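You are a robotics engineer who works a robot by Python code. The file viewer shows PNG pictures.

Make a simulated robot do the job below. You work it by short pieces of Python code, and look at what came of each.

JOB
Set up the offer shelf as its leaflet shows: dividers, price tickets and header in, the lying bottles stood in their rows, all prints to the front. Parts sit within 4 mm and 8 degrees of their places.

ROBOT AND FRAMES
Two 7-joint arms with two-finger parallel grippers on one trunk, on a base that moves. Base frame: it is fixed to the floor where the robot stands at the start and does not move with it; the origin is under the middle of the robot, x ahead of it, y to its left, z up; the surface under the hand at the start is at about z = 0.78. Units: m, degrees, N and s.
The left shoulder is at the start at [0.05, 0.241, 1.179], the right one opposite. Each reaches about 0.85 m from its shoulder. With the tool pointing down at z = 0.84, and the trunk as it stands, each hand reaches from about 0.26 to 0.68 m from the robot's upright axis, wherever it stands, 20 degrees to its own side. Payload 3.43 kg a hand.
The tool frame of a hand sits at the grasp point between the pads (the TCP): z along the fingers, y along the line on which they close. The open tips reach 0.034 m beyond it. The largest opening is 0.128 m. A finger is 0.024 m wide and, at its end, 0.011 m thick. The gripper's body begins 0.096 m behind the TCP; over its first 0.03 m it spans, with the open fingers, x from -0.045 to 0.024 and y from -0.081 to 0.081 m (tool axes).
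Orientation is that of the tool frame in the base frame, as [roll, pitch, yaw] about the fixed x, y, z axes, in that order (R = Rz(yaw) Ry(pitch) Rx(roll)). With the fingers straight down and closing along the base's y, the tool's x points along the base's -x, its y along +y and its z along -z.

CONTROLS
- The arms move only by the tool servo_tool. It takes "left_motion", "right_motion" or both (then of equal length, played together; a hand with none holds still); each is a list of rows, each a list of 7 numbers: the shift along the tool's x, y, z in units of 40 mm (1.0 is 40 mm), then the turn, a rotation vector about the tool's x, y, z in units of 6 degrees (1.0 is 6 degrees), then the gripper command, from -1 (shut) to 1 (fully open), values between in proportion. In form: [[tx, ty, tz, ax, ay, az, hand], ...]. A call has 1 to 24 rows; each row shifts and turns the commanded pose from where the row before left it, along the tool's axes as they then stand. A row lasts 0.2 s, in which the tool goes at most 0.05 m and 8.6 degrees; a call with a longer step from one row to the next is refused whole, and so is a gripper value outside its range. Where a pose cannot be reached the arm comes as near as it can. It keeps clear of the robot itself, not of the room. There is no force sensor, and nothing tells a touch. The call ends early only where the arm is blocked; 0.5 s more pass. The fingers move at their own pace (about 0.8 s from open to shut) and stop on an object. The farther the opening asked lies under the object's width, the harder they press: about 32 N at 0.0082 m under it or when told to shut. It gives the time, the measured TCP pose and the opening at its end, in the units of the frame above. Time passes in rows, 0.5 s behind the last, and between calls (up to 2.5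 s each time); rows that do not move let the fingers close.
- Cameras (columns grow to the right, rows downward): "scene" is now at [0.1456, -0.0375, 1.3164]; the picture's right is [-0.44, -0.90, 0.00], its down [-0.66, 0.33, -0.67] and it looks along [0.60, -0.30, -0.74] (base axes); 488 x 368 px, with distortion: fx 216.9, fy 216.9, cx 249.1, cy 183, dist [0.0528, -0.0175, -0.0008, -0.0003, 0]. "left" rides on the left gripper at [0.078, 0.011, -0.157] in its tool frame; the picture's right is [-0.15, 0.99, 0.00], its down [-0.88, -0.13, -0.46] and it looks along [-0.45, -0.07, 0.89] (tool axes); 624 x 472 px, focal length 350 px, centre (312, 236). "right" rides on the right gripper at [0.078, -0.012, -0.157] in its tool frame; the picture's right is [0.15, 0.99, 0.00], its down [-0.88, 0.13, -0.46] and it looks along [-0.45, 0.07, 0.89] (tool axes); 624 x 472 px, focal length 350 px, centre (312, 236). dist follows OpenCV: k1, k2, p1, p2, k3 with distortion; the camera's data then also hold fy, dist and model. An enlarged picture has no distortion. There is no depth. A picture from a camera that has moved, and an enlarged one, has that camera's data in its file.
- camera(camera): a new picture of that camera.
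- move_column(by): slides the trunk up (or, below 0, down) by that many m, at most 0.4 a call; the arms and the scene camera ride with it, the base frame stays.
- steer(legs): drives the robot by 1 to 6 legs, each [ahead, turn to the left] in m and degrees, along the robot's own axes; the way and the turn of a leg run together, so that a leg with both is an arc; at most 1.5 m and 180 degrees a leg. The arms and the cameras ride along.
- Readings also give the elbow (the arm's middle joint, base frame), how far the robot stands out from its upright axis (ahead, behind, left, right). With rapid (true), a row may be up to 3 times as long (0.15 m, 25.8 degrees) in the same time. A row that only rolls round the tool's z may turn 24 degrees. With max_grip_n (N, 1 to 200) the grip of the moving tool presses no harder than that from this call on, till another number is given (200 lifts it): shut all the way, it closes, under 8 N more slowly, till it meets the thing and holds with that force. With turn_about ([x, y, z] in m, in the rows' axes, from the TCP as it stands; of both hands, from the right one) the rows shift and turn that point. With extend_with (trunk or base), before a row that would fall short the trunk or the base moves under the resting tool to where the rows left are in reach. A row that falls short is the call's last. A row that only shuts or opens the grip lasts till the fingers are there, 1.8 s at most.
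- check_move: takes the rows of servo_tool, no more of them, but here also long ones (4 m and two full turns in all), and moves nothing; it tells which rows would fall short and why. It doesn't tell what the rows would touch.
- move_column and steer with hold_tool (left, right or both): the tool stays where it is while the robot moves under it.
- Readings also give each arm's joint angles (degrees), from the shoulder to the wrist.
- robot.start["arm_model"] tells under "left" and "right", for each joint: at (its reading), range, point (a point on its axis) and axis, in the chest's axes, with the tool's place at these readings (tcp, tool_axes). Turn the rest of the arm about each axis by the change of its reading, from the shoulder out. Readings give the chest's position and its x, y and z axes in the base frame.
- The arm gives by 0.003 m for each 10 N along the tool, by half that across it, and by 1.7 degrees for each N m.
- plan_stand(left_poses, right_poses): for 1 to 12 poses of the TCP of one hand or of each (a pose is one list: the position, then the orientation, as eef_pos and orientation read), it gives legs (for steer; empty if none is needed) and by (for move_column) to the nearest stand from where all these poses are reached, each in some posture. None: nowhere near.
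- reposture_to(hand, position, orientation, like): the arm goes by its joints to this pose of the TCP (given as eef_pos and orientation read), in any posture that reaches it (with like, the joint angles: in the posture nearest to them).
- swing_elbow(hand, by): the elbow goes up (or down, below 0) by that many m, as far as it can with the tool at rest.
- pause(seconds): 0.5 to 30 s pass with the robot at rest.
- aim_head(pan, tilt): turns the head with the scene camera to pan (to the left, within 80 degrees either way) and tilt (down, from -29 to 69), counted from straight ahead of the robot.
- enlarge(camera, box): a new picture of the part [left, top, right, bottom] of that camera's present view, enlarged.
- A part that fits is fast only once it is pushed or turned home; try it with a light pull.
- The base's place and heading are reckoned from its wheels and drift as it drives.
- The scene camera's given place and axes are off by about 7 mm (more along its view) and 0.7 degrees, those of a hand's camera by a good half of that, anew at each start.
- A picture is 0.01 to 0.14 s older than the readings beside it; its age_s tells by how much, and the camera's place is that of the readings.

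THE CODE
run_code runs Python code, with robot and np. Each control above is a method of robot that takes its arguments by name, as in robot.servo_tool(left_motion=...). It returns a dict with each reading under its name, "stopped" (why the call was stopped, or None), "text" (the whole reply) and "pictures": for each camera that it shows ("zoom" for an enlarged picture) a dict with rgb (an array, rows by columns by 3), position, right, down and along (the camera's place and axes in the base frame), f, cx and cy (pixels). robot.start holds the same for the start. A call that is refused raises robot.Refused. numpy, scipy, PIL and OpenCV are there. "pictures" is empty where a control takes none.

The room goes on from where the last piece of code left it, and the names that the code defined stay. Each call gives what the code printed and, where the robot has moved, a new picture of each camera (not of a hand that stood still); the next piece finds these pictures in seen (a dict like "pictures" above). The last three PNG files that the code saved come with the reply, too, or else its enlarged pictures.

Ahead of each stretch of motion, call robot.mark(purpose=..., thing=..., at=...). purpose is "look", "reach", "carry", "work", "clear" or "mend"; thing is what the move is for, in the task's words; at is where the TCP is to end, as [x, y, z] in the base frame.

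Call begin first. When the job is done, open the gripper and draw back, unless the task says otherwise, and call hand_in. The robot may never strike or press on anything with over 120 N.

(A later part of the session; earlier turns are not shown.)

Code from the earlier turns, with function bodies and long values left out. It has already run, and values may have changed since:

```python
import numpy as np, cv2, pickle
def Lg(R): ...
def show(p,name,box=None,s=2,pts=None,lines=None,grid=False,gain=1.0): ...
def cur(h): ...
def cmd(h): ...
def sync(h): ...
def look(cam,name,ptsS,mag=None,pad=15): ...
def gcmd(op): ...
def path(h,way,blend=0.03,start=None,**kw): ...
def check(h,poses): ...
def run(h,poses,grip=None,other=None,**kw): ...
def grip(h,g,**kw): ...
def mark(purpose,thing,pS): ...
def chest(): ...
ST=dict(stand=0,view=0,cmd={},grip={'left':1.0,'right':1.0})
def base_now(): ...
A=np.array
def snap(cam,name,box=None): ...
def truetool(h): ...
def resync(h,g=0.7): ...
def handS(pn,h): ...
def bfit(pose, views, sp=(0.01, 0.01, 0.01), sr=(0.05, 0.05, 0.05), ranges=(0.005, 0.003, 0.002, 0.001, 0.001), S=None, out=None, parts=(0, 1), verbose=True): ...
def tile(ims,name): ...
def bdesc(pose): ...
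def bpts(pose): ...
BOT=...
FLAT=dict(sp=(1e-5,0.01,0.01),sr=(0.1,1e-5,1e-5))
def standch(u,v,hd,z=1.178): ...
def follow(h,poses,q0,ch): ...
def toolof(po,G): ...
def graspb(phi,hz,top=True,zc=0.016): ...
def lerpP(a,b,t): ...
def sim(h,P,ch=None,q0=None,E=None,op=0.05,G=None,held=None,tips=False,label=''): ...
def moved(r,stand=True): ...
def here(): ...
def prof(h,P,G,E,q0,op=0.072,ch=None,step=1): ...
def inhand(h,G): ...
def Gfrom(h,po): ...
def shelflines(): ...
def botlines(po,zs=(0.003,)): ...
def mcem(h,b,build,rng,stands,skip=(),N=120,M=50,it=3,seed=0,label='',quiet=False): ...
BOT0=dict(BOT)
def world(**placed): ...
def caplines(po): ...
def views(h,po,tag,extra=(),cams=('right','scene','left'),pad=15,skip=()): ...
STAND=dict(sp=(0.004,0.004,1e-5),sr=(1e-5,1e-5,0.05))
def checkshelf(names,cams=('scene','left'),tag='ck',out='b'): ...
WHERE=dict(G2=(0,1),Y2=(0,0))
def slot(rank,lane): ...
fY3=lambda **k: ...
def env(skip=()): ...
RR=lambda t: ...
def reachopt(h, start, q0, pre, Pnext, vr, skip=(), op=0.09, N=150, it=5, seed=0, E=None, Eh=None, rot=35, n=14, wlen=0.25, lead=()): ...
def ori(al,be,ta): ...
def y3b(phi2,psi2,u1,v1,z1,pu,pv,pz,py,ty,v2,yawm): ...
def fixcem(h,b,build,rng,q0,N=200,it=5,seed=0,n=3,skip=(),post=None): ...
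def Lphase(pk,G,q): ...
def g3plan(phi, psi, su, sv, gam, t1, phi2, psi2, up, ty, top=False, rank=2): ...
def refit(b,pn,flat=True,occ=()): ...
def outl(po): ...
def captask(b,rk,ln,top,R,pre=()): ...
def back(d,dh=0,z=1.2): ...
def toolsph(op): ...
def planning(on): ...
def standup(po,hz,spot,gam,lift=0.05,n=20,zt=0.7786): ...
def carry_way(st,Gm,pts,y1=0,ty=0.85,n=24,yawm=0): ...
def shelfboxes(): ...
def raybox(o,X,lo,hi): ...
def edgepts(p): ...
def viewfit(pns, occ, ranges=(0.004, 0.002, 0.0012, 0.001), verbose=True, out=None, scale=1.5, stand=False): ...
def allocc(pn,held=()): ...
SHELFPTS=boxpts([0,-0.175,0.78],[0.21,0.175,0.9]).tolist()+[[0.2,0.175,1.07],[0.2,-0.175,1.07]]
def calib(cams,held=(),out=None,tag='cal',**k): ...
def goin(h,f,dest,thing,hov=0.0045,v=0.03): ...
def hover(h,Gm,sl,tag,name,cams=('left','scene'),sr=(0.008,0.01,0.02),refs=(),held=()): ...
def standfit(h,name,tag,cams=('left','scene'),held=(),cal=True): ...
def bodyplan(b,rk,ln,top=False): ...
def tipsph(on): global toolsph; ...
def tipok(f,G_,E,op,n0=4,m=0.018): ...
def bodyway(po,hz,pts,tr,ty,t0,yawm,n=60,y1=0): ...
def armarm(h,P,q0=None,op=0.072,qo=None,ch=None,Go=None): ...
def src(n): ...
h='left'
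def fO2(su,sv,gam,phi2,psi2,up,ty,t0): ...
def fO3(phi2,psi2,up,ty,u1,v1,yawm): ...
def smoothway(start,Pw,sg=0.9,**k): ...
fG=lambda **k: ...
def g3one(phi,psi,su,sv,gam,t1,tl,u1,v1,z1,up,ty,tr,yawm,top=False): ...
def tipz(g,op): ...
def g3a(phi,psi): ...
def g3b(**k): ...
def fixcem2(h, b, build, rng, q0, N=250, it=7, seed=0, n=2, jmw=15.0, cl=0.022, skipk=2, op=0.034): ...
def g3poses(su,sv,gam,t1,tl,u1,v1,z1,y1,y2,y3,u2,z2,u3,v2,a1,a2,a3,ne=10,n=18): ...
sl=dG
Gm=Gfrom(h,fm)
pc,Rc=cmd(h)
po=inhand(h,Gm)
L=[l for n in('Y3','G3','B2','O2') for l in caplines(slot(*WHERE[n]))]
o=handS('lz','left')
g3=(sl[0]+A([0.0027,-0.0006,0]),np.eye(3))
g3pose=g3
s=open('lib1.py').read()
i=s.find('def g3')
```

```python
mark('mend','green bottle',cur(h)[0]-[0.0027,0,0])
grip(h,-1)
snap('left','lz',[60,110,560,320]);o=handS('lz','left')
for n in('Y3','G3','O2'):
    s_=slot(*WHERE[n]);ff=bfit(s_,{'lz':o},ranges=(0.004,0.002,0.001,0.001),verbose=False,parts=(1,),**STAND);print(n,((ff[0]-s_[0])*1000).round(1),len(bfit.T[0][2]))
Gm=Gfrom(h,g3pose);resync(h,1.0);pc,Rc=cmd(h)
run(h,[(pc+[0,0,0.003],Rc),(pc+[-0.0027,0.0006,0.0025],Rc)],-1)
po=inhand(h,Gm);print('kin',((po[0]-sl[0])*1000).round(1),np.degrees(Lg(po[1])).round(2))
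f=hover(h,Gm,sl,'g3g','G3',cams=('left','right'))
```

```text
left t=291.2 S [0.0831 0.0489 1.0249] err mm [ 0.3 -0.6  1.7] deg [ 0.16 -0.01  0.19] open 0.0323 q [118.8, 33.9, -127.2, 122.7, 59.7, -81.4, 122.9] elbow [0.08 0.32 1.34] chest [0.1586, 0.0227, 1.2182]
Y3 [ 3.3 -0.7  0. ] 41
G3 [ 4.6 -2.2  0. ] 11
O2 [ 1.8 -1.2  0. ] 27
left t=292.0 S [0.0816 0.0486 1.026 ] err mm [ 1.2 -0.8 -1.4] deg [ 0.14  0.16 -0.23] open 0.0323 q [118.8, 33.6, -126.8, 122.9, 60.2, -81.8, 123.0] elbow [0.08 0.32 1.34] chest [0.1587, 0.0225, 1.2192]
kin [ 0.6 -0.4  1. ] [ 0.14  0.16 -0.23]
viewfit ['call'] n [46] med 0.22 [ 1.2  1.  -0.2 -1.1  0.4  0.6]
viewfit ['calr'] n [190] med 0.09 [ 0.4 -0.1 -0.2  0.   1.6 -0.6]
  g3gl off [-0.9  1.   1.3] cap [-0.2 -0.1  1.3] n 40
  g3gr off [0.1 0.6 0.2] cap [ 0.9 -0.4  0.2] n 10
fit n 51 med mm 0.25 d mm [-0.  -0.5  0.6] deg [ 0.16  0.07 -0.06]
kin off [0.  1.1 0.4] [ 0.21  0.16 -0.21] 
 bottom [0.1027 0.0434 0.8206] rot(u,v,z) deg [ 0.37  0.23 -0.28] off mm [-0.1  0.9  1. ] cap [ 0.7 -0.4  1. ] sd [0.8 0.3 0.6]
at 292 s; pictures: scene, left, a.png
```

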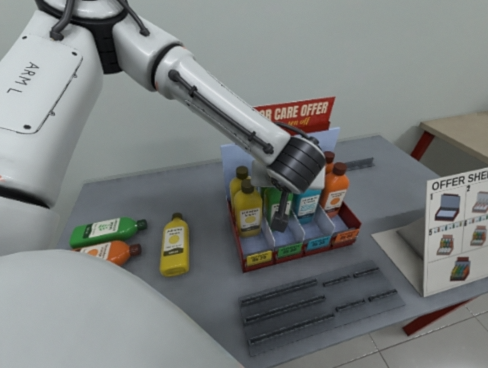

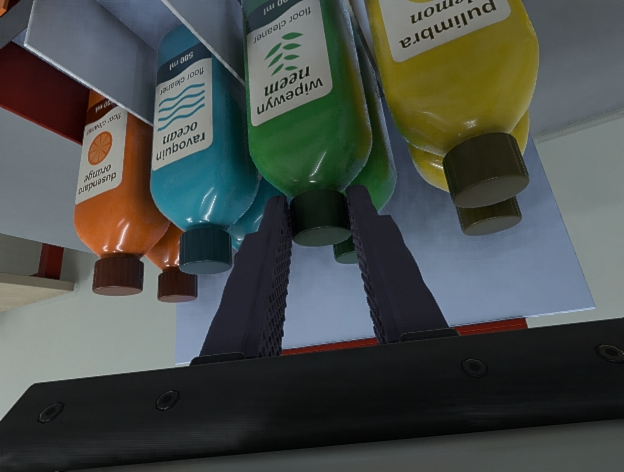

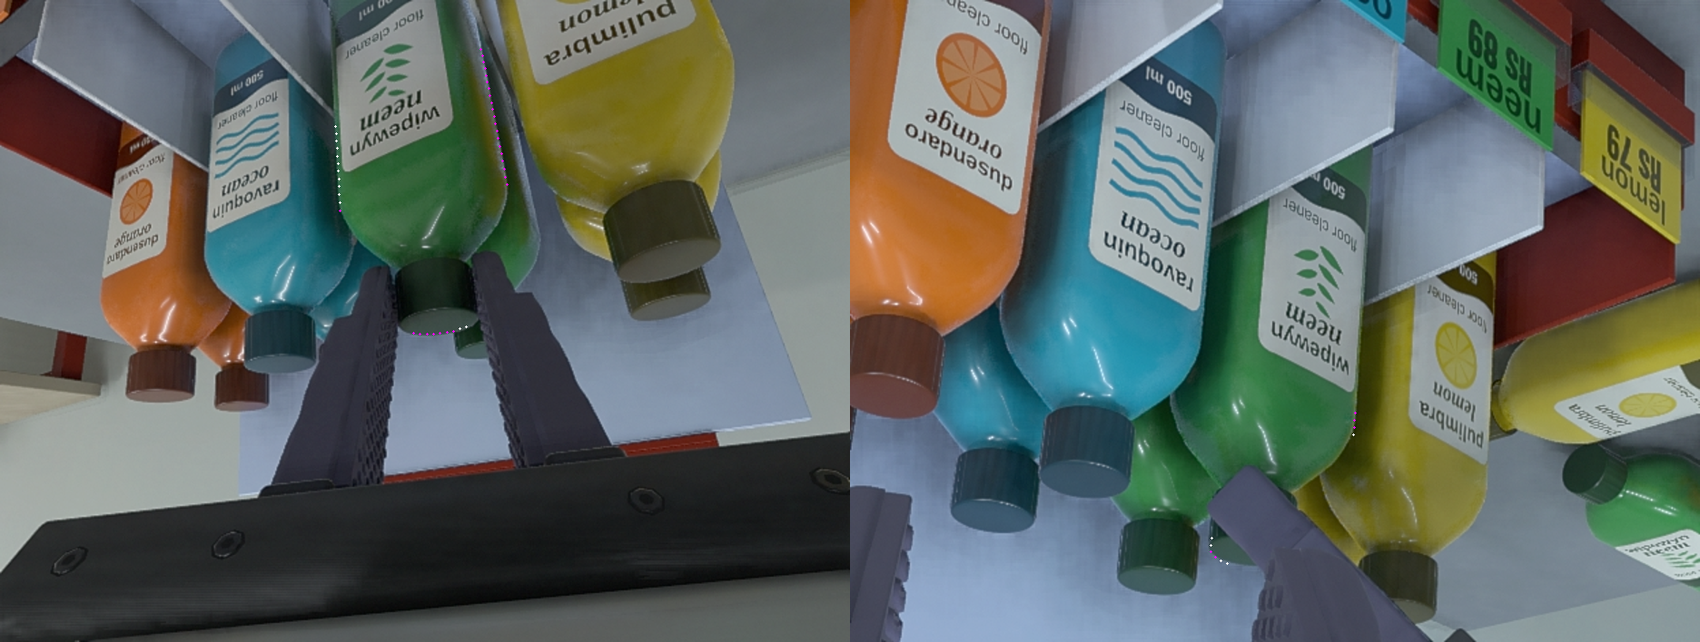

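```python
mark('clear','green bottle',cur(h)[0]-cur(h)[1][:,2]*0.05)
grip(h,gcmd(0.048))
f=standfit(h,'G3','g3h',cams=('left','right'))
hs=here()[0];print(hs,base_now())
stands=[back(d,0,1.22) for d in(0,0.05,0.08,0.11,0.14)];print(stands)
planning(True)
world();fb,rb=bodyplan('B1',2,2,False);bB=mcem(h,'B1',fb,rb,stands,N=200,M=60,it=4)
fb,rb=bodyplan('B1',2,2,True);bB2=mcem(h,'B1',fb,rb,stands,N=200,M=60,it=4)
world(B1=(2,2));fb,rb=bodyplan('Y1',2,0,False);bY=mcem(h,'Y1',fb,rb,stands,N=200,M=60,it=4)
world();planning(False)
```

```text
left t=293.5 S [0.0827 0.0516 1.026 ] err mm [ 2.2  2.1 -1.4] deg [ 0.1  -0.14 -0.16] open 0.0483 q [118.8, 33.7, -127.0, 123.3, 59.7, -82.1, 123.4] elbow [0.08 0.32 1.34] chest [0.1586, 0.0229, 1.2193]
viewfit ['call'] n [38] med 0.06 [ 0.  -0.2  0.3  0.   0.1  0.5]
viewfit ['calr'] n [189] med 0.12 [ 0.4  0.1 -0.2 -0.8  1.7 -0.8]
  g3hl [1.4 1.1 0. ] 55
  g3hr [ 1.1 -0.8  0. ] 7
fit n 63 med mm 0.35 d mm [2.  0.9 0. ] deg [ 0.    0.   -0.12]
off [2.  0.9 0. ] yaw -0.1
(-0.40902947106692444, 0.2956891137702239, -51.14824426748996, 1.2193) (np.float64(-0.4044694838797987), np.float64(0.29460444015422255), np.float64(-50.990091457704295))
[(-0.409, 0.296, -51.1, 1.22), (-0.44, 0.335, -51.1, 1.22), (-0.459, 0.358, -51.1, 1.22), (-0.478, 0.381, -51.1, 1.22), (-0.497, 0.405, -51.1, 1.22)]
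B1 1.11 1.26 1.27 1.27 1.23 17s 
      3 [1.2 2.8 3.7 2.  1.1] {'phi': 47.011, 'hz': 0.111, 'tr': 1.0, 'lift': 0.1, 'yawm': 19.018, 'u1': 0.108, 'v1': 0.339, 'up': 0.023, 'ty': 0.63, 'z1': 0.874, 'up2': 0.016, 't0': 0.166} [90, 90, -122, 88, 125, -88, 44] [93, -4, -123, 55, 67, -83, 117]
B1 1.05 1.26 1.27 1.27 1.22 13s 
      2 [1.2 2.8 3.  3.  1.1] {'phi': 47.458, 'hz': 0.11, 'tr': 1.0, 'lift': 0.062, 'yawm': 12.483, 'u1': 0.106, 'v1': 0.31, 'up': 0.061, 'ty': 0.742, 'z1': 0.862, 'up2': 0.098, 't0': 0.21} [88, 95, -119, 94, 121, -87, -136] [97, -3, -127, 65, 71, -83, -55]
Y1 0.80 1.16 1.12 1.09 1.08 13s 
      1 [1.  3.1 1.2 1.4 1.1] {'phi': 55.604, 'hz': 0.119, 'tr': 1.0, 'lift': 0.119, 'yawm': 28.266, 'u1': 0.083, 'v1': 0.264, 'up': 0.0, 'ty': 0.566, 'z1': 0.904, 'up2': 0.0, 't0': 0.234} [89, 58, -127, 47, 134, -94, 27] [105, 14, -134, 117, 61, -98, 158]
at 293 s; pictures: scene, left, a.png
```

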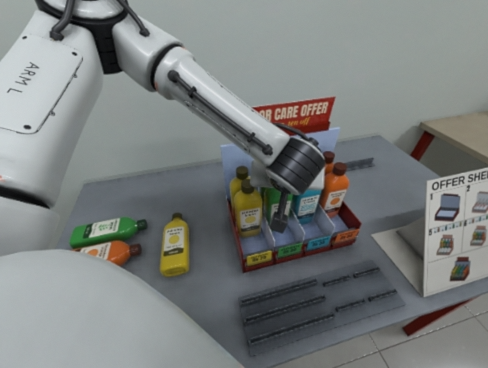

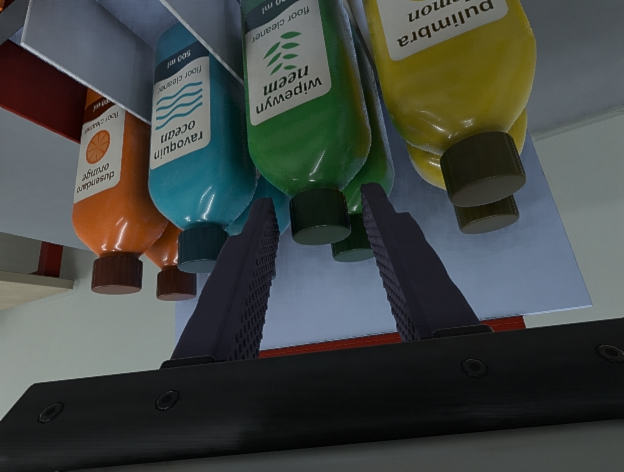

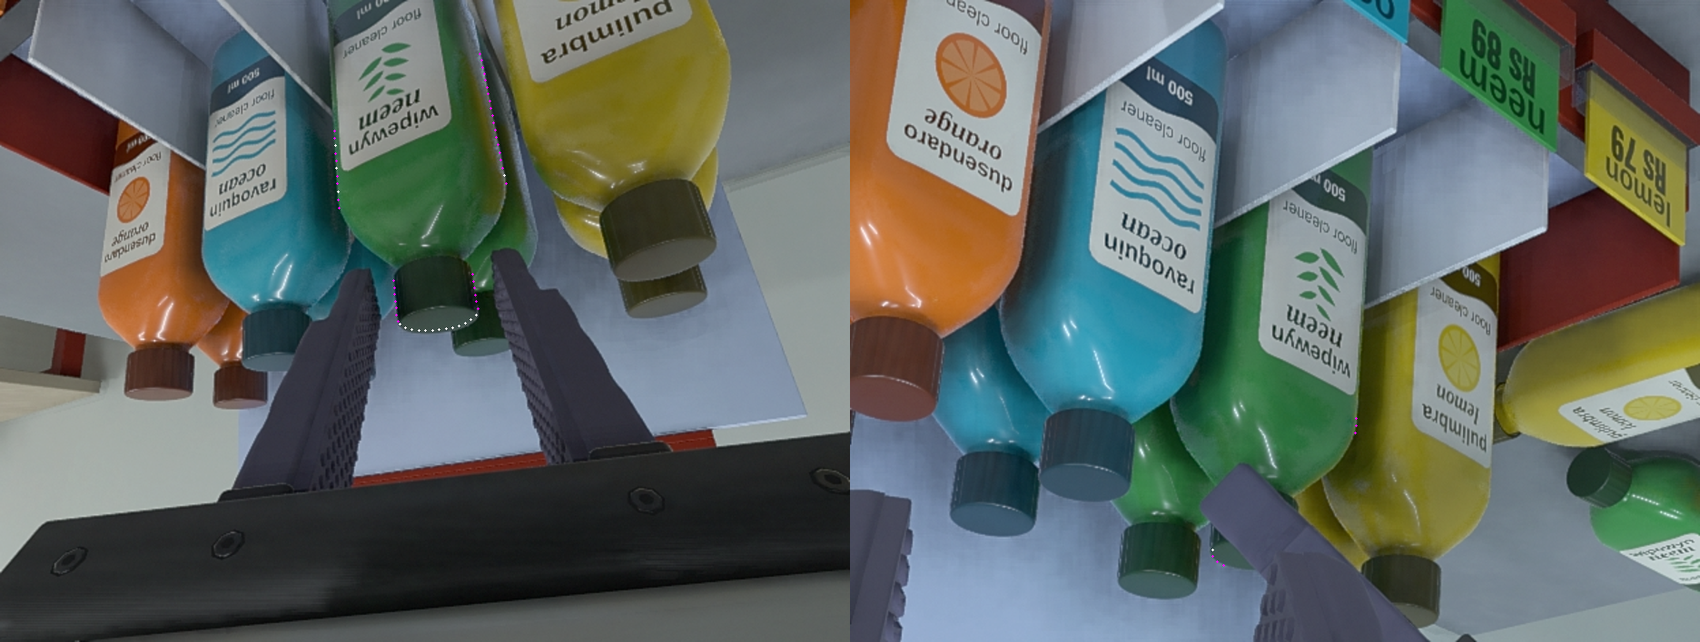

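```python
planning(True)
world(B1=(2,2),Y1=(2,0))
out={}
for top in(False,True):
    fc,rc=captask('G1',2,1,top,dict(g0=(-45,45),dv=(0,0.2),up=(0.07,0.11)));out['G1',top]=mcem(h,'G1',fc,rc,stands,N=250,M=70,it=5,label='G1 %s'%top)
for top in(False,True):
    fc,rc=captask('O1',2,3,top,dict(g0=(-45,45),dv=(0,0.2),up=(0.07,0.11)));out['O1first',top]=mcem(h,'O1',fc,rc,stands,N=250,M=70,it=5,label='O1 first %s'%top)
world(B1=(2,2),Y1=(2,0),G1=(2,1))
for top in(False,True):
    fc,rc=captask('O1',2,3,top,dict(g0=(-45,45),dv=(0,0.2),up=(0.07,0.11)));out['O1',top]=mcem(h,'O1',fc,rc,stands,N=250,M=70,it=5,label='O1 last %s'%top)
world();planning(False)
```

```text
G1 False 0.22 0.77 0.92 0.96 1.04 23s 
      4 [0.9 1.1 1.8 0.9 1.1] {'phi': 53.057, 'psi': 3.95, 'tl': 18.506, 'dv': 0.08, 'du': 0.012, 'g0': -34.364, 'yawm': -12.981, 'u1': 0.24, 'v1': 0.282, 'up': 0.082, 'ty': 0.666, 'tr': 0.975, 'z1': 0.909} [91, 42, -134, 48, 97, -87, -33] [107, 3, -128, 76, 72, -89, 127]
G1 True  --   --   --   --   --  3s {('held', 'O1'): 111, ('held', 'O1s'): 1}
O1 first False 0.93 1.14 1.25 1.24 0.37 25s 
      2 [1.1 1.7 2.3 1.7 1.1] {'phi': 53.59, 'psi': -10.417, 'tl': 20.044, 'dv': 0.193, 'du': -0.027, 'g0': -7.611, 'yawm': -55.0, 'u1': 0.05, 'v1': 0.349, 'up': 0.083, 'ty': 1.0, 'tr': 1.0, 'z1': 0.912} [87, 64, -115, 82, 88, -100, -25] [92, -7, -109, 50, 51, -87, 104]
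O1 first True  --   --   --   --   --  3s {('held', 'G1'): 77, ('hand', 'leaf3'): 5, ('hand', 'leaf4'): 4, ('held', 'G1s'): 1}
O1 last False 0.90 1.11 1.23 1.22 0.37 26s 
      2 [1.1 1.4 2.5 1.6 1.1] {'phi': 50.187, 'psi': -10.858, 'tl': 21.412, 'dv': 0.169, 'du': -0.03, 'g0': -0.371, 'yawm': -53.122, 'u1': 0.073, 'v1': 0.327, 'up': 0.074, 'ty': 1.0, 'tr': 0.973, 'z1': 0.902} [93, 58, -128, 79, 93, -97, -25] [98, -8, -119, 50, 65, -81, 105]
O1 last True  --   --   --   --   --  4s {('hand', 'leaf3'): 8, ('hand', 'leaf4'): 5}
at 293 s; pictures: none, as the robot has not moved
```

```python
s3=stands[3];ch3=standch(*s3);qr=np.radians(ST['r']['right_joint angles'])
world(B1=(2,2),Y1=(2,0));fc,rc=captask('O1',2,3,False,{});r=out['O1first',False][3][0];print(r[2]);PO1,_=fc(**r[2]);qO=r[4]
world();fb,rb=bodyplan('B1',2,2,False);r=bB[3][0];PB1,_=fb(**r[2]);qB=r[4]
def ext_(P): x,R=P[-1];return P+[(x-R[:,2]*d,R) for d in(0.03,0.06)]
sync('right');pr,Rr=cmd('right')
for d in([0,0,0],[-0.05,-0.02,0.0],[-0.09,-0.035,0.01]):
    q2=sim('right',[(pr+A(d)*t,Rr) for t in(0.3,0.6,1)],op=0.044,label=str(d))
    print('  O1',armarm(h,ext_(PO1),q0=qO,op=0.04,qo=q2,ch=ch3),'B1',armarm(h,ext_(PB1),q0=qB,qo=q2,ch=ch3))
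```

```text
{'phi': np.float64(62.17414868253367), 'psi': np.float64(-14.0), 'tl': np.float64(20.34554768756186), 'dv': np.float64(0.18888038089190284), 'du': np.float64(-0.024231721825185706), 'g0': np.float64(-1.998559444110235), 'yawm': np.float64(-54.99617703239983), 'u1': np.float64(0.07411701243072438), 'v1': np.float64(0.3560461796549098), 'up': np.float64(0.07702359238046019), 'ty': np.float64(0.9987833513856212), 'tr': np.float64(1.0), 'z1': np.float64(0.9)}
[0, 0, 0] n 3 err 0.0000 q [105, 45, -87, 64, 136, -83, -60] {'arm': (0.3822, ('wrist', 'leaf4', 0)), 'hand': (0.2008, ('finger', 'leaf4', 0)), 'self': (0.3253, 2), 'jm': (27.8876, (5, 2)), 'ext': (0.0727, 0)}
  O1 (0.045, 'wrist', 'tip', 28) B1 (0.085, 'wrist', 'tip', 24)
[-0.05, -0.02, 0.0] n 3 err 0.0000 q [105, 51, -87, 64, 137, -88, -64] {'arm': (0.393, ('wrist', 'leaf4', 0)), 'hand': (0.2106, ('finger', 'leaf4', 0)), 'self': (0.3292, 0), 'jm': (27.2686, (6, 2)), 'ext': (0.0728, 2)}
  O1 (0.09, 'wrist', 'tip', 28) B1 (0.135, 'wrist', 'tip', 24)
[-0.09, -0.035, 0.01] n 3 err 0.0000 q [107, 54, -87, 62, 137, -93, -66] {'arm': (0.4038, ('wrist', 'leaf4', 0)), 'hand': (0.2209, ('finger', 'leaf4', 0)), 'self': (0.3325, 0), 'jm': (22.0908, (6, 2)), 'ext': (0.0671, 2)}
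  O1 (0.131, 'wrist', 'tip', 28) B1 (0.177, 'wrist', 'tip', 24)
at 293 s; pictures: none, as the robot has not moved
```

```python
pB=bB[3][0][2];phiB,hzB=47.,0.111
GB=graspb(phiB,hzB,False,0.021);gB=toolof(BOT['B1'],GB)
shift=A([hs[0]-s3[0],hs[1]-s3[1],0]);print(shift)
preB=(gB[0]-gB[1][:,2]*0.045+[0,0,0.05],gB[1]);preB0=(preB[0]+shift,preB[1]);print(gB[0],preB[0],preB0[0])
sync(h);c0=cmd(h);ret=(c0[0]-c0[1][:,2]*0.05+[0,0,0.005],c0[1])
q0=np.radians(ST['r']['left_joint angles']);qs,em=follow(h,[lerpP(c0,ret,t) for t in(0.5,1)],q0,chest())
ws=[]
for sd in range(2):
    ws.append(reachopt(h,ret,qs[-1],preB0,[(gB[0]+shift+[0,0,0.03],gB[1])],[((0.0,0.12),(0.15,0.32),(1.0,1.12))],skip=['Y1'],op=0.095,seed=sd,Eh=env(),it=6,N=150,n=14,rot=30))
E=env()
for w in ws:
    T=path(h,[ret]+w,blend=[0.015,0.06],v=0.045,ramp=2,rampout=2.5)
    qe=sim(h,T[2:],E=E,op=0.095,tips=True,q0=q0)
    sim(h,PB1[1:],ch=ch3,q0=qe,E=env(['B1']),op=0.072)
```

```text
[ 0.069  -0.0853  0.    ]
[-0.0087  0.4774  0.8193] [0.0219 0.4799 0.9022] [0.0909 0.3946 0.9022]
reach 1.1 [1.1 1.6 1.6 5.9 1.1] rows 19 [  93.   89. -131.   91.  125.  -80.   43.] [[0.0, 0.15, 1.09, 0.99, 22.32, -5.13, 25.24]]
reach 1.1 [1.1 1.7 1.6 5.9 1.1] rows 19 [  93.   89. -131.   91.  125.  -80.   43.] [[0.0, 0.15, 1.1, 0.7, 13.9, 22.26, 29.84]]
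 n 20 err 0.0000 q [99, 91, -126, 89, 123, -92, 46] {'arm': (0.0611, ('wrist', 'hdr', 12)), 'hand': (0.0227, ('tip', 'Y3c', 0)), 'self': (0.0913, 0), 'jm': (18.0956, (4, 0)), 'ext': (0.1467, 19)}
 n 22 err 0.0000 q [95, -5, -128, 55, 72, -80, 118] {'arm': (0.1117, ('wrist', 'O1', 0)), 'hand': (0.0351, ('finger', 'table', 0)), 'self': (0.1758, 18), 'jm': (11.7964, (3, 0)), 'ext': (0.0507, 21)}
 n 20 err 0.0000 q [99, 91, -125, 89, 123, -92, 46] {'arm': (0.0662, ('wrist', 'hdr', 12)), 'hand': (0.0227, ('tip', 'Y3c', 0)), 'self': (0.092, 0), 'jm': (17.8476, (4, 0)), 'ext': (0.1467, 19)}
 n 22 err 0.0000 q [95, -5, -128, 55, 72, -80, 118] {'arm': (0.1117, ('wrist', 'O1', 0)), 'hand': (0.0351, ('finger', 'table', 0)), 'self': (0.1759, 18), 'jm': (11.9614, (3, 0)), 'ext': (0.0507, 21)}
at 293 s; pictures: none, as the robot has not moved
```

```python
T=path(h,[ret]+ws[1],blend=[0.015,0.06],v=0.045,ramp=2,rampout=2.5);print(len(T),check(h,T),armarm(h,T,op=0.095))
mark('reach','blue bottle',gB[0])
run(h,T,[gcmd(0.048)]*5+[gcmd(0.096)]*(len(T)-5))
calib(['scene','right']);checkshelf(['Y3','G3','B2','O2'],cams=('scene','right'))
```

```text
22 every row is in reach (0.276, 'body', 'tip', 1)
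left t=298.6 S [0.0886 0.3923 0.9024] err mm [-2.3 -2.3  0.2] deg [0.05 0.3  0.11] open 0.096 q [91.7, 91.0, -118.9, 88.7, 124.0, -91.9, 45.7] elbow [0.06 0.59 1.21] chest [0.1581, 0.0229, 1.2192]
viewfit ['cals'] n [245] med 0.15 [-0.2  0.   0.1 -0.9  0.2 -0.7]
viewfit ['calr'] n [189] med 0.11 [ 0.4  0.1 -0.2 -0.9  1.6 -0.8]
scene Y3 [0.4 0.1] yaw -0.7 sd [0.5 0.3]
scene G3 [ 0.8 -0.2] yaw 0.0 sd [0.5 0.4]
scene B2 [ 0.4 -0.6] yaw -0.7 sd [0.6 0.5]
scene O2 [ 0.5 -0. ] yaw 0.4 sd [0.6 0.6]
right Y3 [ 0.6 -1.1] yaw 0.8 sd [1.8 2. ]
right G3 [ 0.9 -1.3] yaw 0.3 sd [1.6 1.7]
right B2 [ 0.7 -1.3] yaw 0.0 sd [1.  0.8]
right O2 [-0.1 -1.6] yaw 0.4 sd [0.7 0.4]
at 299 s; pictures: scene, left, b.png
```

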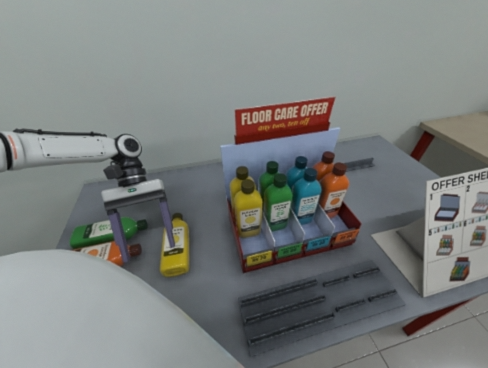

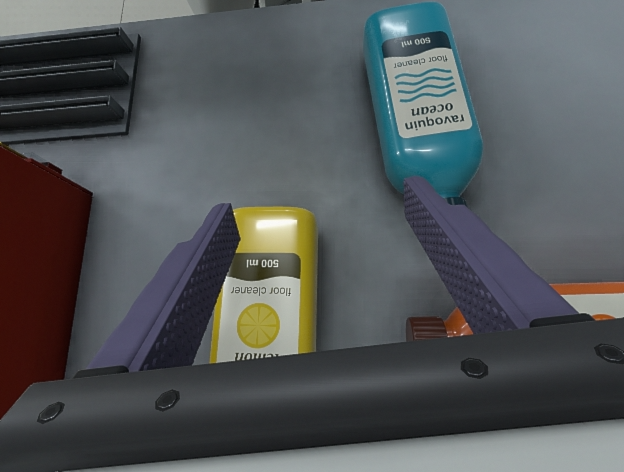

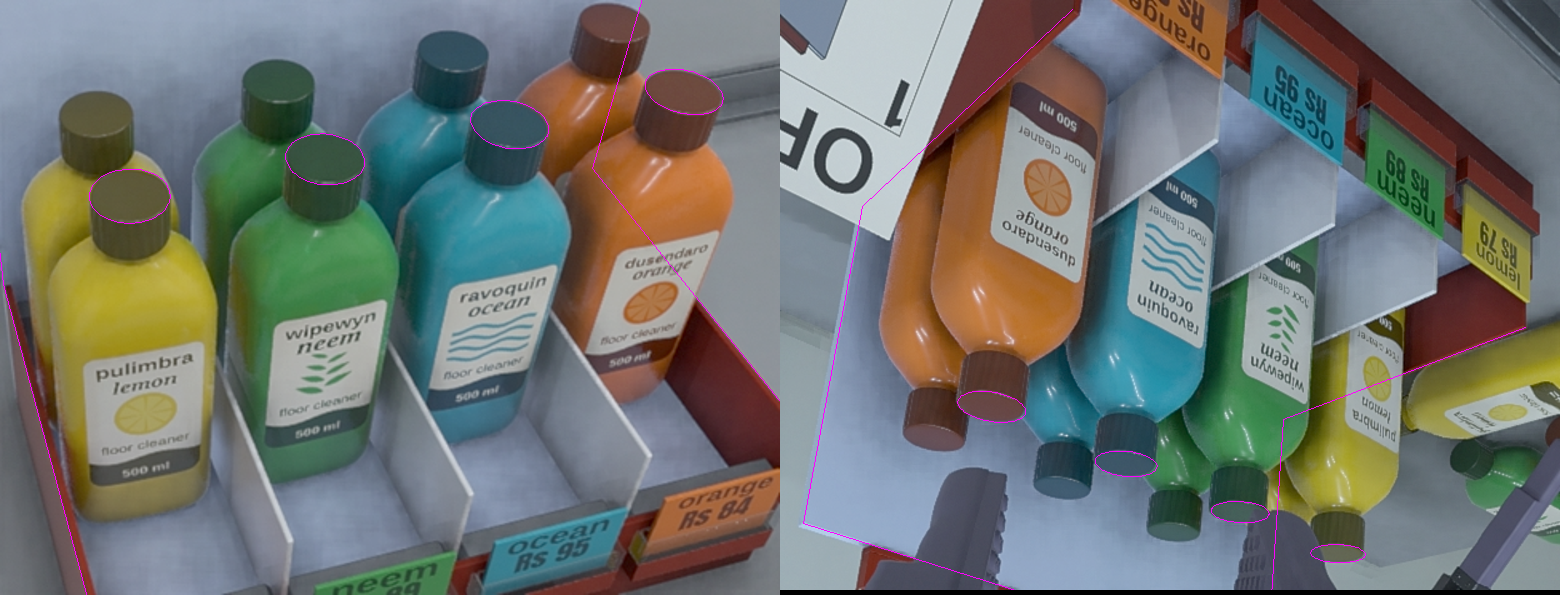

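```python
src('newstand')
mark('reach','blue bottle',gB[0])
moved(robot.steer(legs=[[-0.11,0]]))
print(cur('left')[0],cur('right')[0])
for c in('scene','right'): look(c,'n'+c[0],SHELFPTS,pad=12)
tile([show('ns',None,s=1.7,gain=1.3,lines=shelflines()),show('nr',None,s=1.3,gain=1.3,lines=shelflines())],'a')
```

```text
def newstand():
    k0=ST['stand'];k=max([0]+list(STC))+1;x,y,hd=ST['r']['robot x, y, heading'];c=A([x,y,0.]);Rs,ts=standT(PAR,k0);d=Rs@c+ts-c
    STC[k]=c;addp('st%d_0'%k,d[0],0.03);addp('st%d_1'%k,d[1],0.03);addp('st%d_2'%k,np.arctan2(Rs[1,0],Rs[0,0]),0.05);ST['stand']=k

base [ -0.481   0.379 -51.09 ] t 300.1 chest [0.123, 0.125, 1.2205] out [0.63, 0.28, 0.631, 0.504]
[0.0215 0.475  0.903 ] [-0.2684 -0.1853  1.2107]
at 300 s; pictures: scene, right, left, a.png
```

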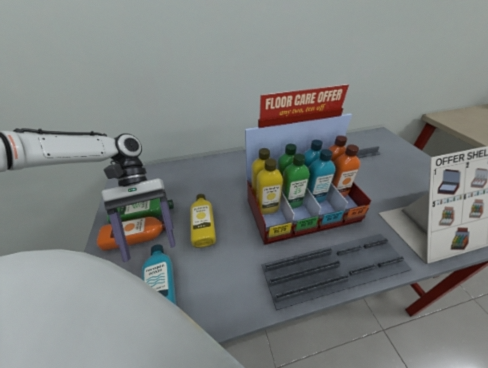

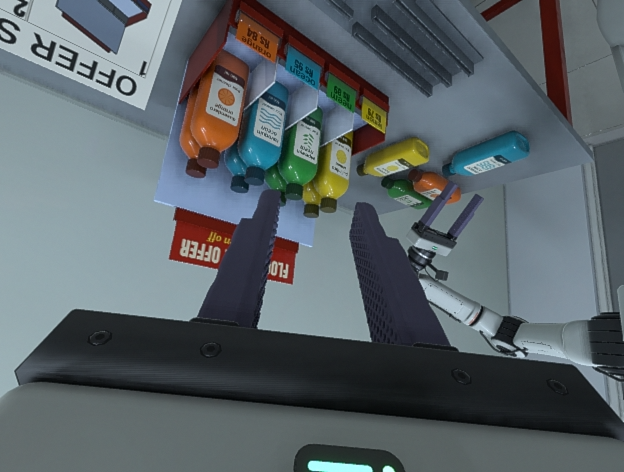

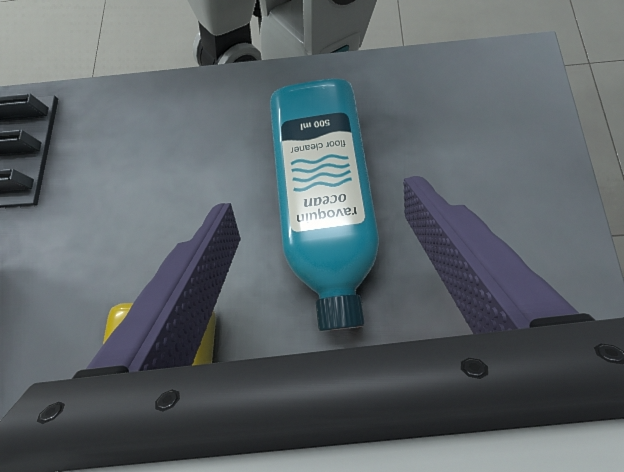

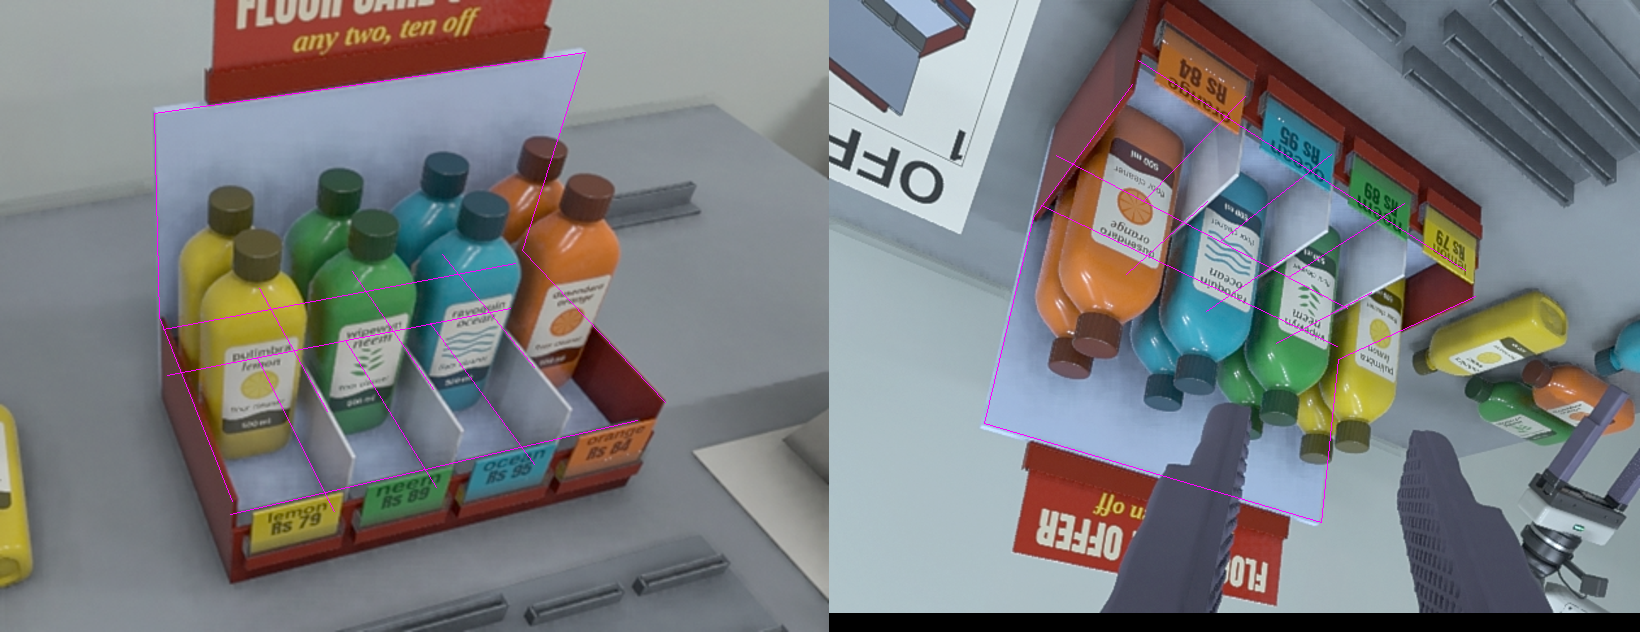

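```python
viewfit(['ns','nr'],{k:allocc(k) for k in('ns','nr')},stand=True,out='b',scale=1.0)
print(np.round(base_now(),4),here());checkshelf(['Y3','G3','B2','O2'],cams=('scene','right'),out='c')
po=BOT['B1'];V=views(h,po,'b1',skip=['B1'],cams=('left','scene','right'))
for k in V:
    try: ff=bfit(po,{k:V[k]},verbose=False,**FLAT);print(k,bdesc(ff),len(bfit.T[0][2]))
    except Exception as e: print(k,e)
f=bfit(po,{'b1l':V['b1l']},sp=(0.002,0.004,0.004),sr=(0.05,0.003,0.003),out='a');print(bdesc(f))
```

```text
viewfit ['ns', 'nr'] n [250, 230] med 0.13 [-0.3 -0.4  0.7  0.3 -0.3 -0.3  0.6  0.1  0.3 -0.2  2.3 -0.3 -0.4 -3.8  5.6]
[ -0.4835   0.3796 -51.1021] [(-0.4803558284622756, 0.3800633658587867, -51.20195757233187, 1.2205)]
scene Y3 [0.2 0.3] yaw -0.6 sd [0.6 0.4]
scene G3 [ 0.7 -0.9] yaw -0.4 sd [0.6 0.5]
scene B2 [ 0.6 -0.7] yaw -0.3 sd [0.7 0.6]
scene O2 [ 0.5 -0.1] yaw 0.4 sd [0.7 0.6]
right Y3 [ 0.6 -0.6] yaw 1.0 sd [1.2 1. ]
right G3 [ 1.2 -1.2] yaw -0.1 sd [1.2 0.9]
right B2 [-0.2 -0.7] yaw 0.6 sd [1.1 0.6]
right O2 [-0.4 -1.3] yaw -0.4 sd [0.5 0.3]
b1l bottom [-0.1368  0.4662  0.8039] capend [0.059  0.4824 0.8039] az 4.7 elev -0.00 103
b1s bottom [-0.1343  0.467   0.8039] capend [0.0614 0.4838 0.8039] az 4.9 elev -0.00 112
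b1r bottom [-0.1343  0.4687  0.8039] capend [0.0617 0.4817 0.8039] az 3.8 elev 0.00 194
fit n 103 med mm 0.1 d mm [-0.3 -0.6 -3.2] deg [-0.1  0.  -0. ]
bottom [-0.1367  0.4663  0.8042] capend [0.0592 0.4825 0.8042] az 4.7 elev -0.00
at 300 s; pictures: b.png, c.png, a.png
```

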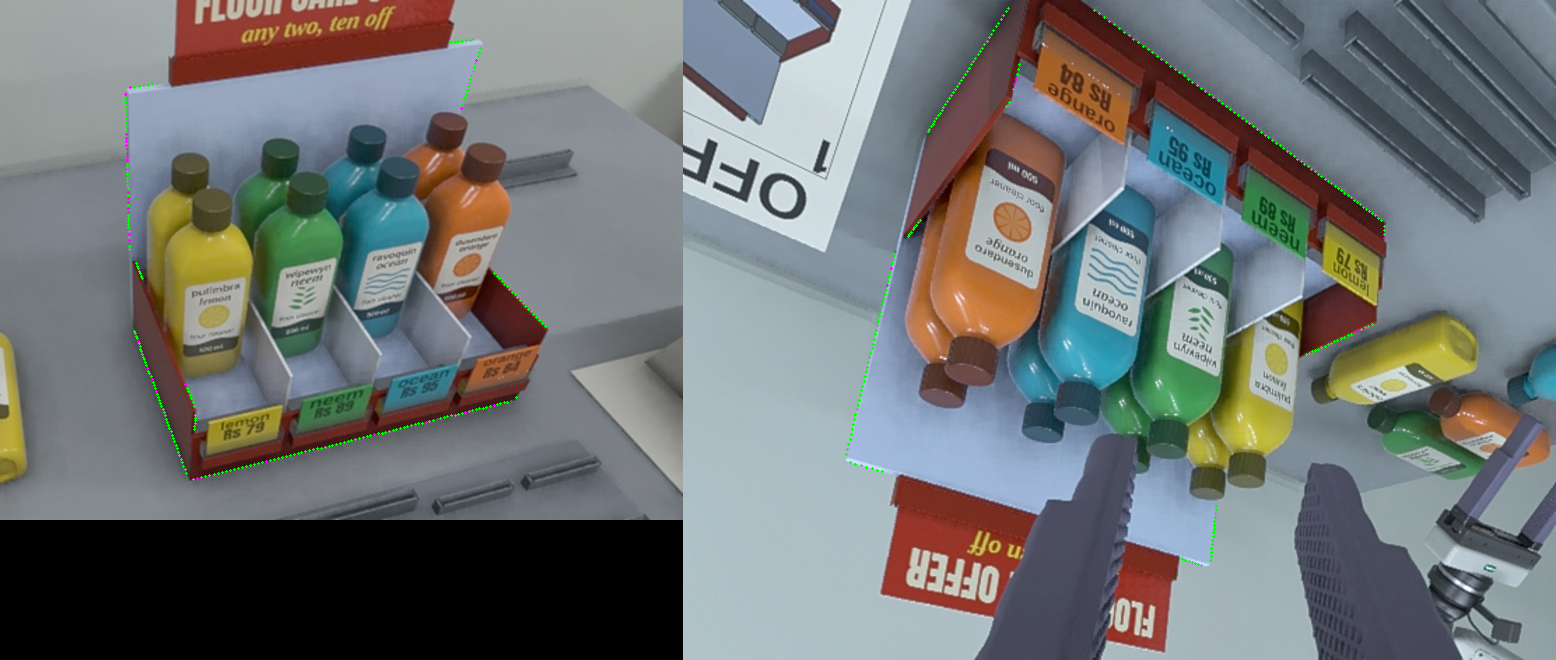

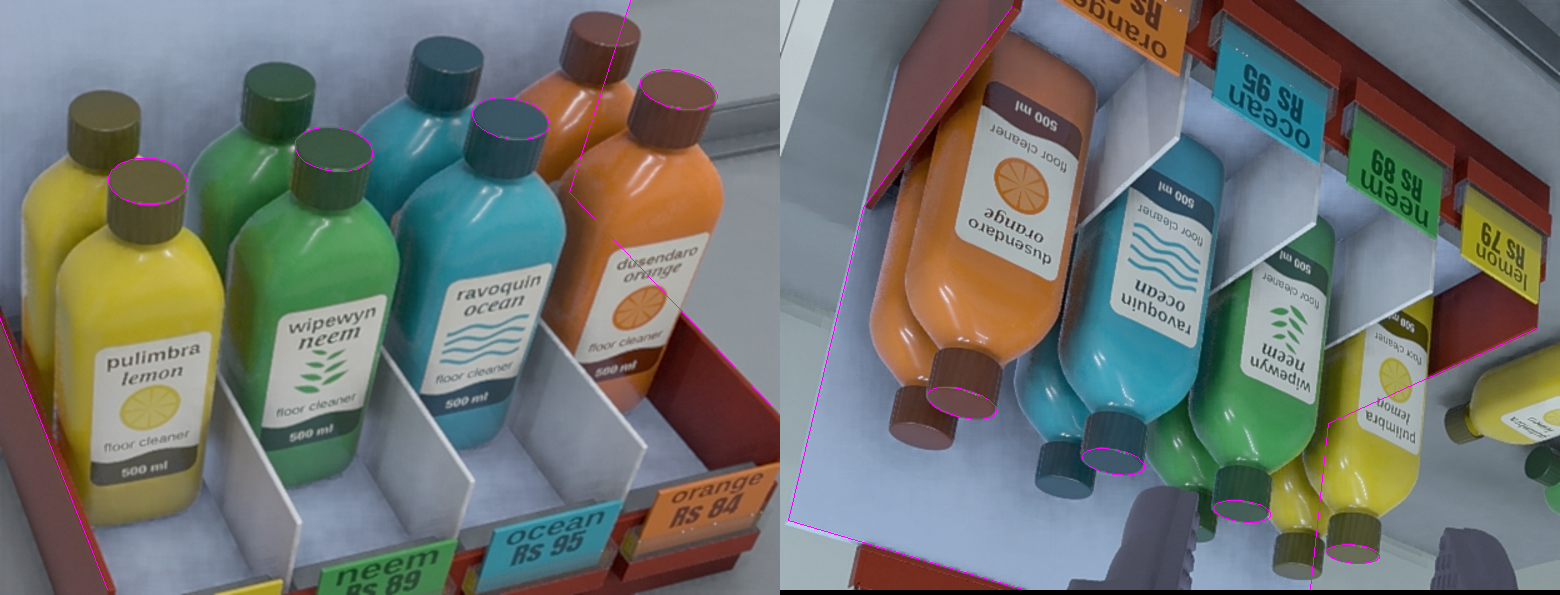

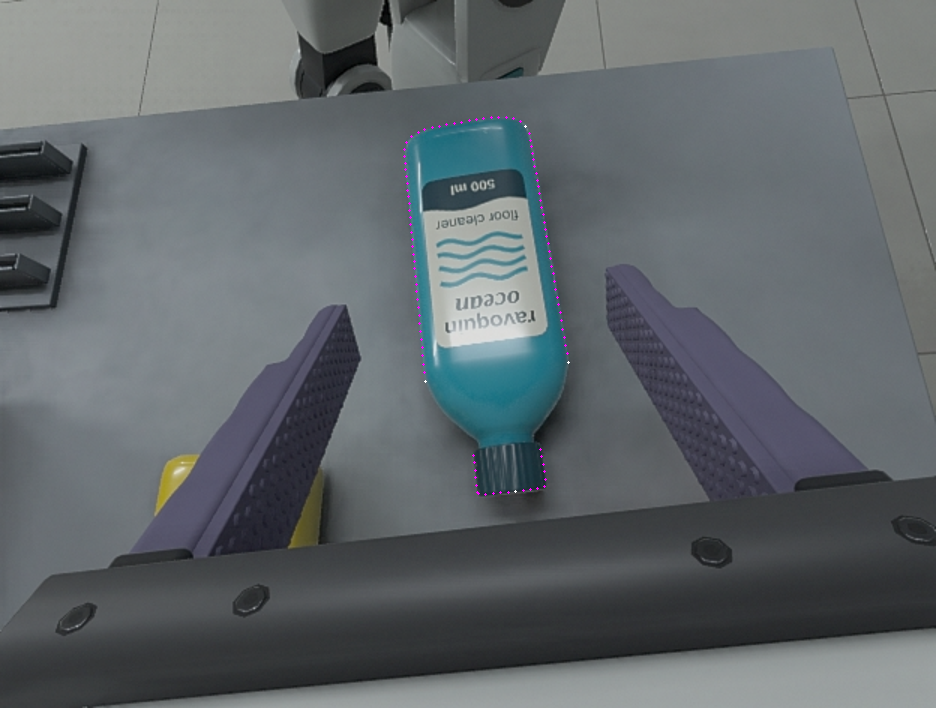

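```python
BOT0['B1']=f;world();gB=toolof(f,GB);sync(h);sync('right')
T=path(h,[(gB[0]-gB[1][:,2]*0.025+[0,0,0.012],gB[1]),gB],blend=0.015,v=0.025,ramp=1.5,rampout=2.5);print(len(T));sim(h,T,E=env(['B1']),op=0.096,tips=True)
run(h,T,gcmd(0.096))
V=views(h,f,'b1b',skip=['B1'],cams=('left',))
f=bfit(f,V,sp=(0.002,0.003,0.003),sr=(0.02,0.003,0.003),ranges=(0.003,0.002,0.001,0.001),out='a');print(bdesc(f))
g2=toolof(f,GB);x,R=truetool(h);d=g2[0]-x;print('to go tool',(R.T@d*1000).round(1),np.degrees(Lg(R.T@g2[1])).round(1))
```

```text
6
 n 6 err 0.0000 q [82, 84, -127, 87, 129, -75, 39] {'arm': (0.1118, ('wrist', 'O1', 5)), 'hand': (0.0086, ('tip', 'table', 5)), 'self': (0.236, 5), 'jm': (19.9429, (3, 5)), 'ext': (0.1415, 3)}
left t=301.8 S [-0.0115  0.4783  0.8207] err mm [0.2 1.7 1.1] deg [-0.14 -0.01 -0.09] open 0.096 q [80.3, 84.7, -124.7, 87.4, 128.2, -75.2, 38.9] elbow [0.   0.65 1.2 ] chest [0.123, 0.1249, 1.2204]
fit n 115 med mm 0.12 d mm [-1.5  1.   1.2] deg [-0.03  0.01 -0.  ]
bottom [-0.1355  0.4673  0.8058] capend [0.0603 0.4836 0.8057] az 4.8 elev -0.01
to go tool [-0.3 -0.7 -0.8] [-0.   0.  -0.2]
at 302 s; pictures: scene, left, a.png
```

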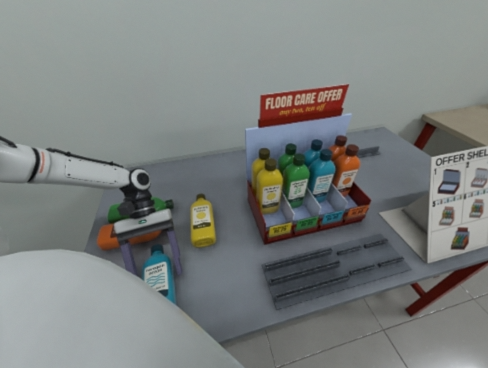

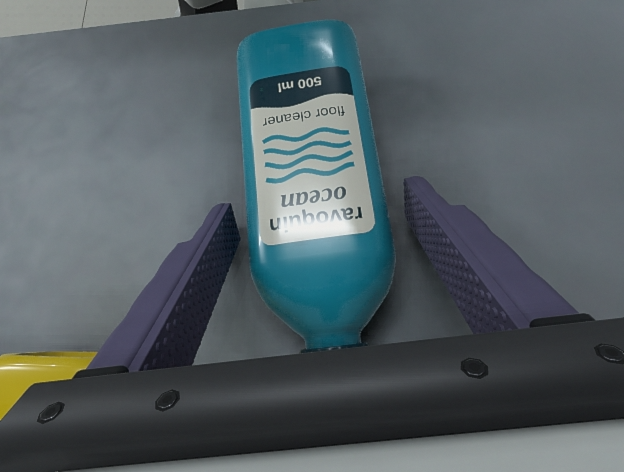

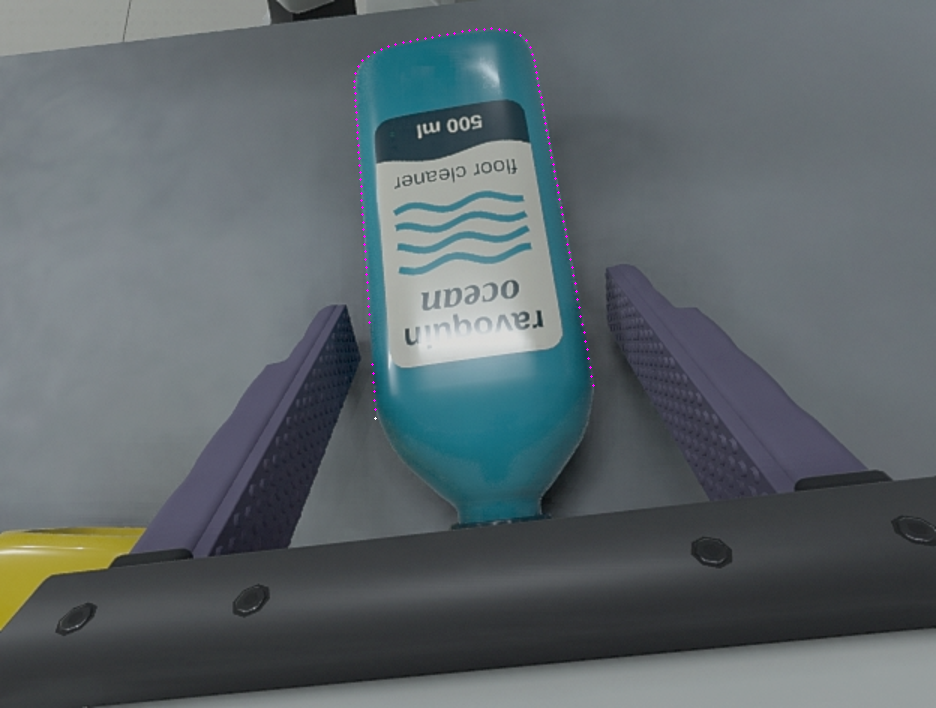

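```python
grip(h,-1)
V=views(h,f,'b1c',skip=['B1'],cams=('left',))
f=bfit(f,V,sp=(0.002,0.003,0.003),sr=(0.02,0.005,0.005),ranges=(0.003,0.002,0.001,0.001),out='a');print(bdesc(f))
BOT0['B1']=f;world();Gm=Gfrom(h,f);resync(h,1.0);q0=np.radians(ST['r']['left_joint angles'])
def bodyb(b,dest,hz,end):
    def way(lift,u1,v1,z1,u2,v2,tr,ty,t0,yawm,n=20):
        po=BOT[b];c0=po[0]+po[1]@A([0,0,hz])
        return bodyway(po,hz,[c0+[0,0,lift],[u1,v1,z1+hz],[u2,v2,0.922+hz],[end[0]-0.012,end[1]+0.02,0.917+hz],[end[0],end[1],0.91+hz]],tr,ty,t0,yawm,n=n)
    def f_(**k):
        Bs=way(**k);return [cmd(h)]+[toolof(x,Gm) for x in Bs]+[toolof(dest,Gm)],[None]+Bs+[None]
    return f_,way
sl=slot(2,2);fb,wayb=bodyb('B1',sl,hzB,(sl[0][0]-0.008,sl[0][1]))
Rb=dict(lift=(0.04,0.12),u1=(-0.02,0.12),v1=(0.28,0.42),z1=(0.84,0.94),u2=(-0.02,0.035),v2=(0.12,0.2),tr=(0.55,1.0),ty=(0.3,1.0),t0=(0.04,0.25),yawm=(-20,40))
rs=[]
for sd in range(2): rs+=fixcem2(h,'B1',fb,Rb,q0,seed=sd,n=1,it=7,jmw=12,op=0.072,skipk=3)[:1]
r=max(rs,key=lambda r:r[0]);P,B=fb(**r[2]);prof(h,P[:-1],Gm,env(['B1']),q0,op=0.072);print(check(h,P[1:]))
```

```text
left t=302.9 S [-0.0113  0.4776  0.8187] err mm [ 0.5  1.1 -0.9] deg [-0.07 -0.01 -0.06] open 0.0701 q [80.2, 84.6, -124.6, 87.2, 128.3, -75.3, 38.9] elbow [0.   0.65 1.2 ] chest [0.123, 0.1249, 1.2204]
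fit n 84 med mm 0.07 d mm [1.1 0.1 0.2] deg [-0.12 -0.03 -0.01]
bottom [-0.1353  0.4672  0.8046] capend [0.0604 0.4839 0.8047] az 4.9 elev 0.02
B1 1.1 [1.64 3.88 3.46 4.04 1.77 1.06] rows 17 {'lift': 0.04, 'u1': 0.017, 'v1': 0.308, 'z1': 0.849, 'u2': 0.01, 'v2': 0.15, 'tr': 1.0, 'ty': 0.738, 't0': 0.04, 'yawm': 0.869} [91, -2, -119, 55, 64, -84, 116]
B1 1.1 [1.61 3.88 3.37 4.04 1.77 1.08] rows 17 {'lift': 0.043, 'u1': -0.002, 'v1': 0.312, 'z1': 0.85, 'u2': 0.003, 'v2': 0.13, 'tr': 1.0, 'ty': 0.403, 't0': 0.04, 'yawm': 1.703} [91, -2, -119, 55, 63, -84, 116]
0 [-0.011  0.478  0.819] hand   8 tip    table  held   1 table  tilt 90 arm 111 jm 22 [80, 85, -125, 87, 128, -75, 39]
1 [-0.011  0.478  0.85 ] hand  39 tip    table  held  32 table  tilt 90 arm 141 jm 25 [84, 89, -122, 91, 125, -80, 43]
2 [-0.009  0.462  0.873] hand  58 finger Y1     held  49 O1     tilt 89 arm 166 jm 27 [87, 90, -120, 94, 123, -83, 48]
3 [-0.006  0.437  0.891] hand  61 tip    Y1     held  42 Y1     tilt 87 arm 191 jm 30 [90, 89, -117, 97, 122, -84, 53]
4 [-0.004  0.411  0.909] hand  68 tip    Y1     held  48 Y1     tilt 83 arm 208 jm 31 [92, 88, -115, 100, 119, -84, 60]
5 [-0.002  0.386  0.927] hand  79 tip    Y1     held  65 Y1     tilt 79 arm 196 jm 30 [95, 86, -112, 104, 116, -85, 66]
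6 [0.    0.36  0.945] hand  92 tip    Y1     held  84 Y1     tilt 74 arm 183 jm 30 [98, 83, -110, 107, 113, -85, 73]
7 [0.002 0.335 0.963] hand 107 tip    Y1     held 100 Y1     tilt 68 arm 178 jm 30 [100, 80, -108, 110, 110, -85, 80]
8 [0.003 0.309 0.981] hand 104 tip    tray   held 107 tray   tilt 62 arm 173 jm 29 [103, 76, -107, 113, 106, -86, 87]
9 [0.002 0.28  0.993] hand  89 tip    tray   held  82 tray   tilt 55 arm 171 jm 29 [105, 71, -106, 115, 101, -86, 95]
10 [0.    0.251 1.004] hand  78 tip    Y3     held  59 tray   tilt 48 arm 179 jm 28 [106, 65, -106, 116, 97, -86, 103]
11 [-0.001  0.223  1.016] hand  65 tip    Y3     held  41 tray   tilt 41 arm 196 jm 27 [108, 58, -106, 116, 92, -88, 109]
12 [-0.003  0.194  1.027] hand  65 tip    Y3     held  27 tray   tilt 34 arm 218 jm 25 [109, 50, -106, 114, 89, -90, 115]
13 [-0.004  0.165  1.038] hand  67 tip    Y3s    held  23 tray   tilt 27 arm 243 jm 23 [110, 43, -106, 112, 85, -92, 119]
14 [-0.005  0.136  1.048] hand  69 tip    Y3c    held  26 tray   tilt 21 arm 255 jm 21 [110, 35, -107, 108, 82, -94, 122]
15 [-0.003  0.106  1.049] hand  64 tip    G3c    held  25 tray   tilt 15 arm 254 jm 20 [110, 28, -109, 103, 78, -95, 123]
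16 [-0.     0.076  1.047] hand  59 tip    G3c    held  23 tray   tilt 10 arm 251 jm 19 [108, 22, -111, 97, 75, -96, 124]
17 [0.003 0.045 1.045] hand  59 tip    G3c    held  22 tray   tilt  6 arm 248 jm 19 [107, 16, -112, 90, 72, -96, 123]
18 [0.007 0.014 1.043] hand  50 tip    G3c    held  21 tray   tilt  3 arm 246 jm 20 [105, 10, -113, 81, 70, -95, 121]
19 [ 0.011 -0.016  1.042] hand  45 tip    G3c    held  20 tray   tilt  1 arm 250 jm 21 [103, 4, -114, 71, 69, -94, 117]
20 [ 0.024 -0.043  1.035] hand  39 tip    B2c    held  13 tray   tilt  0 arm 225 jm 23 [101, 0, -115, 60, 68, -91, 112]
err 2.359135091708679e-06
every row is in reach
at 303 s; pictures: scene, left, a.png
```

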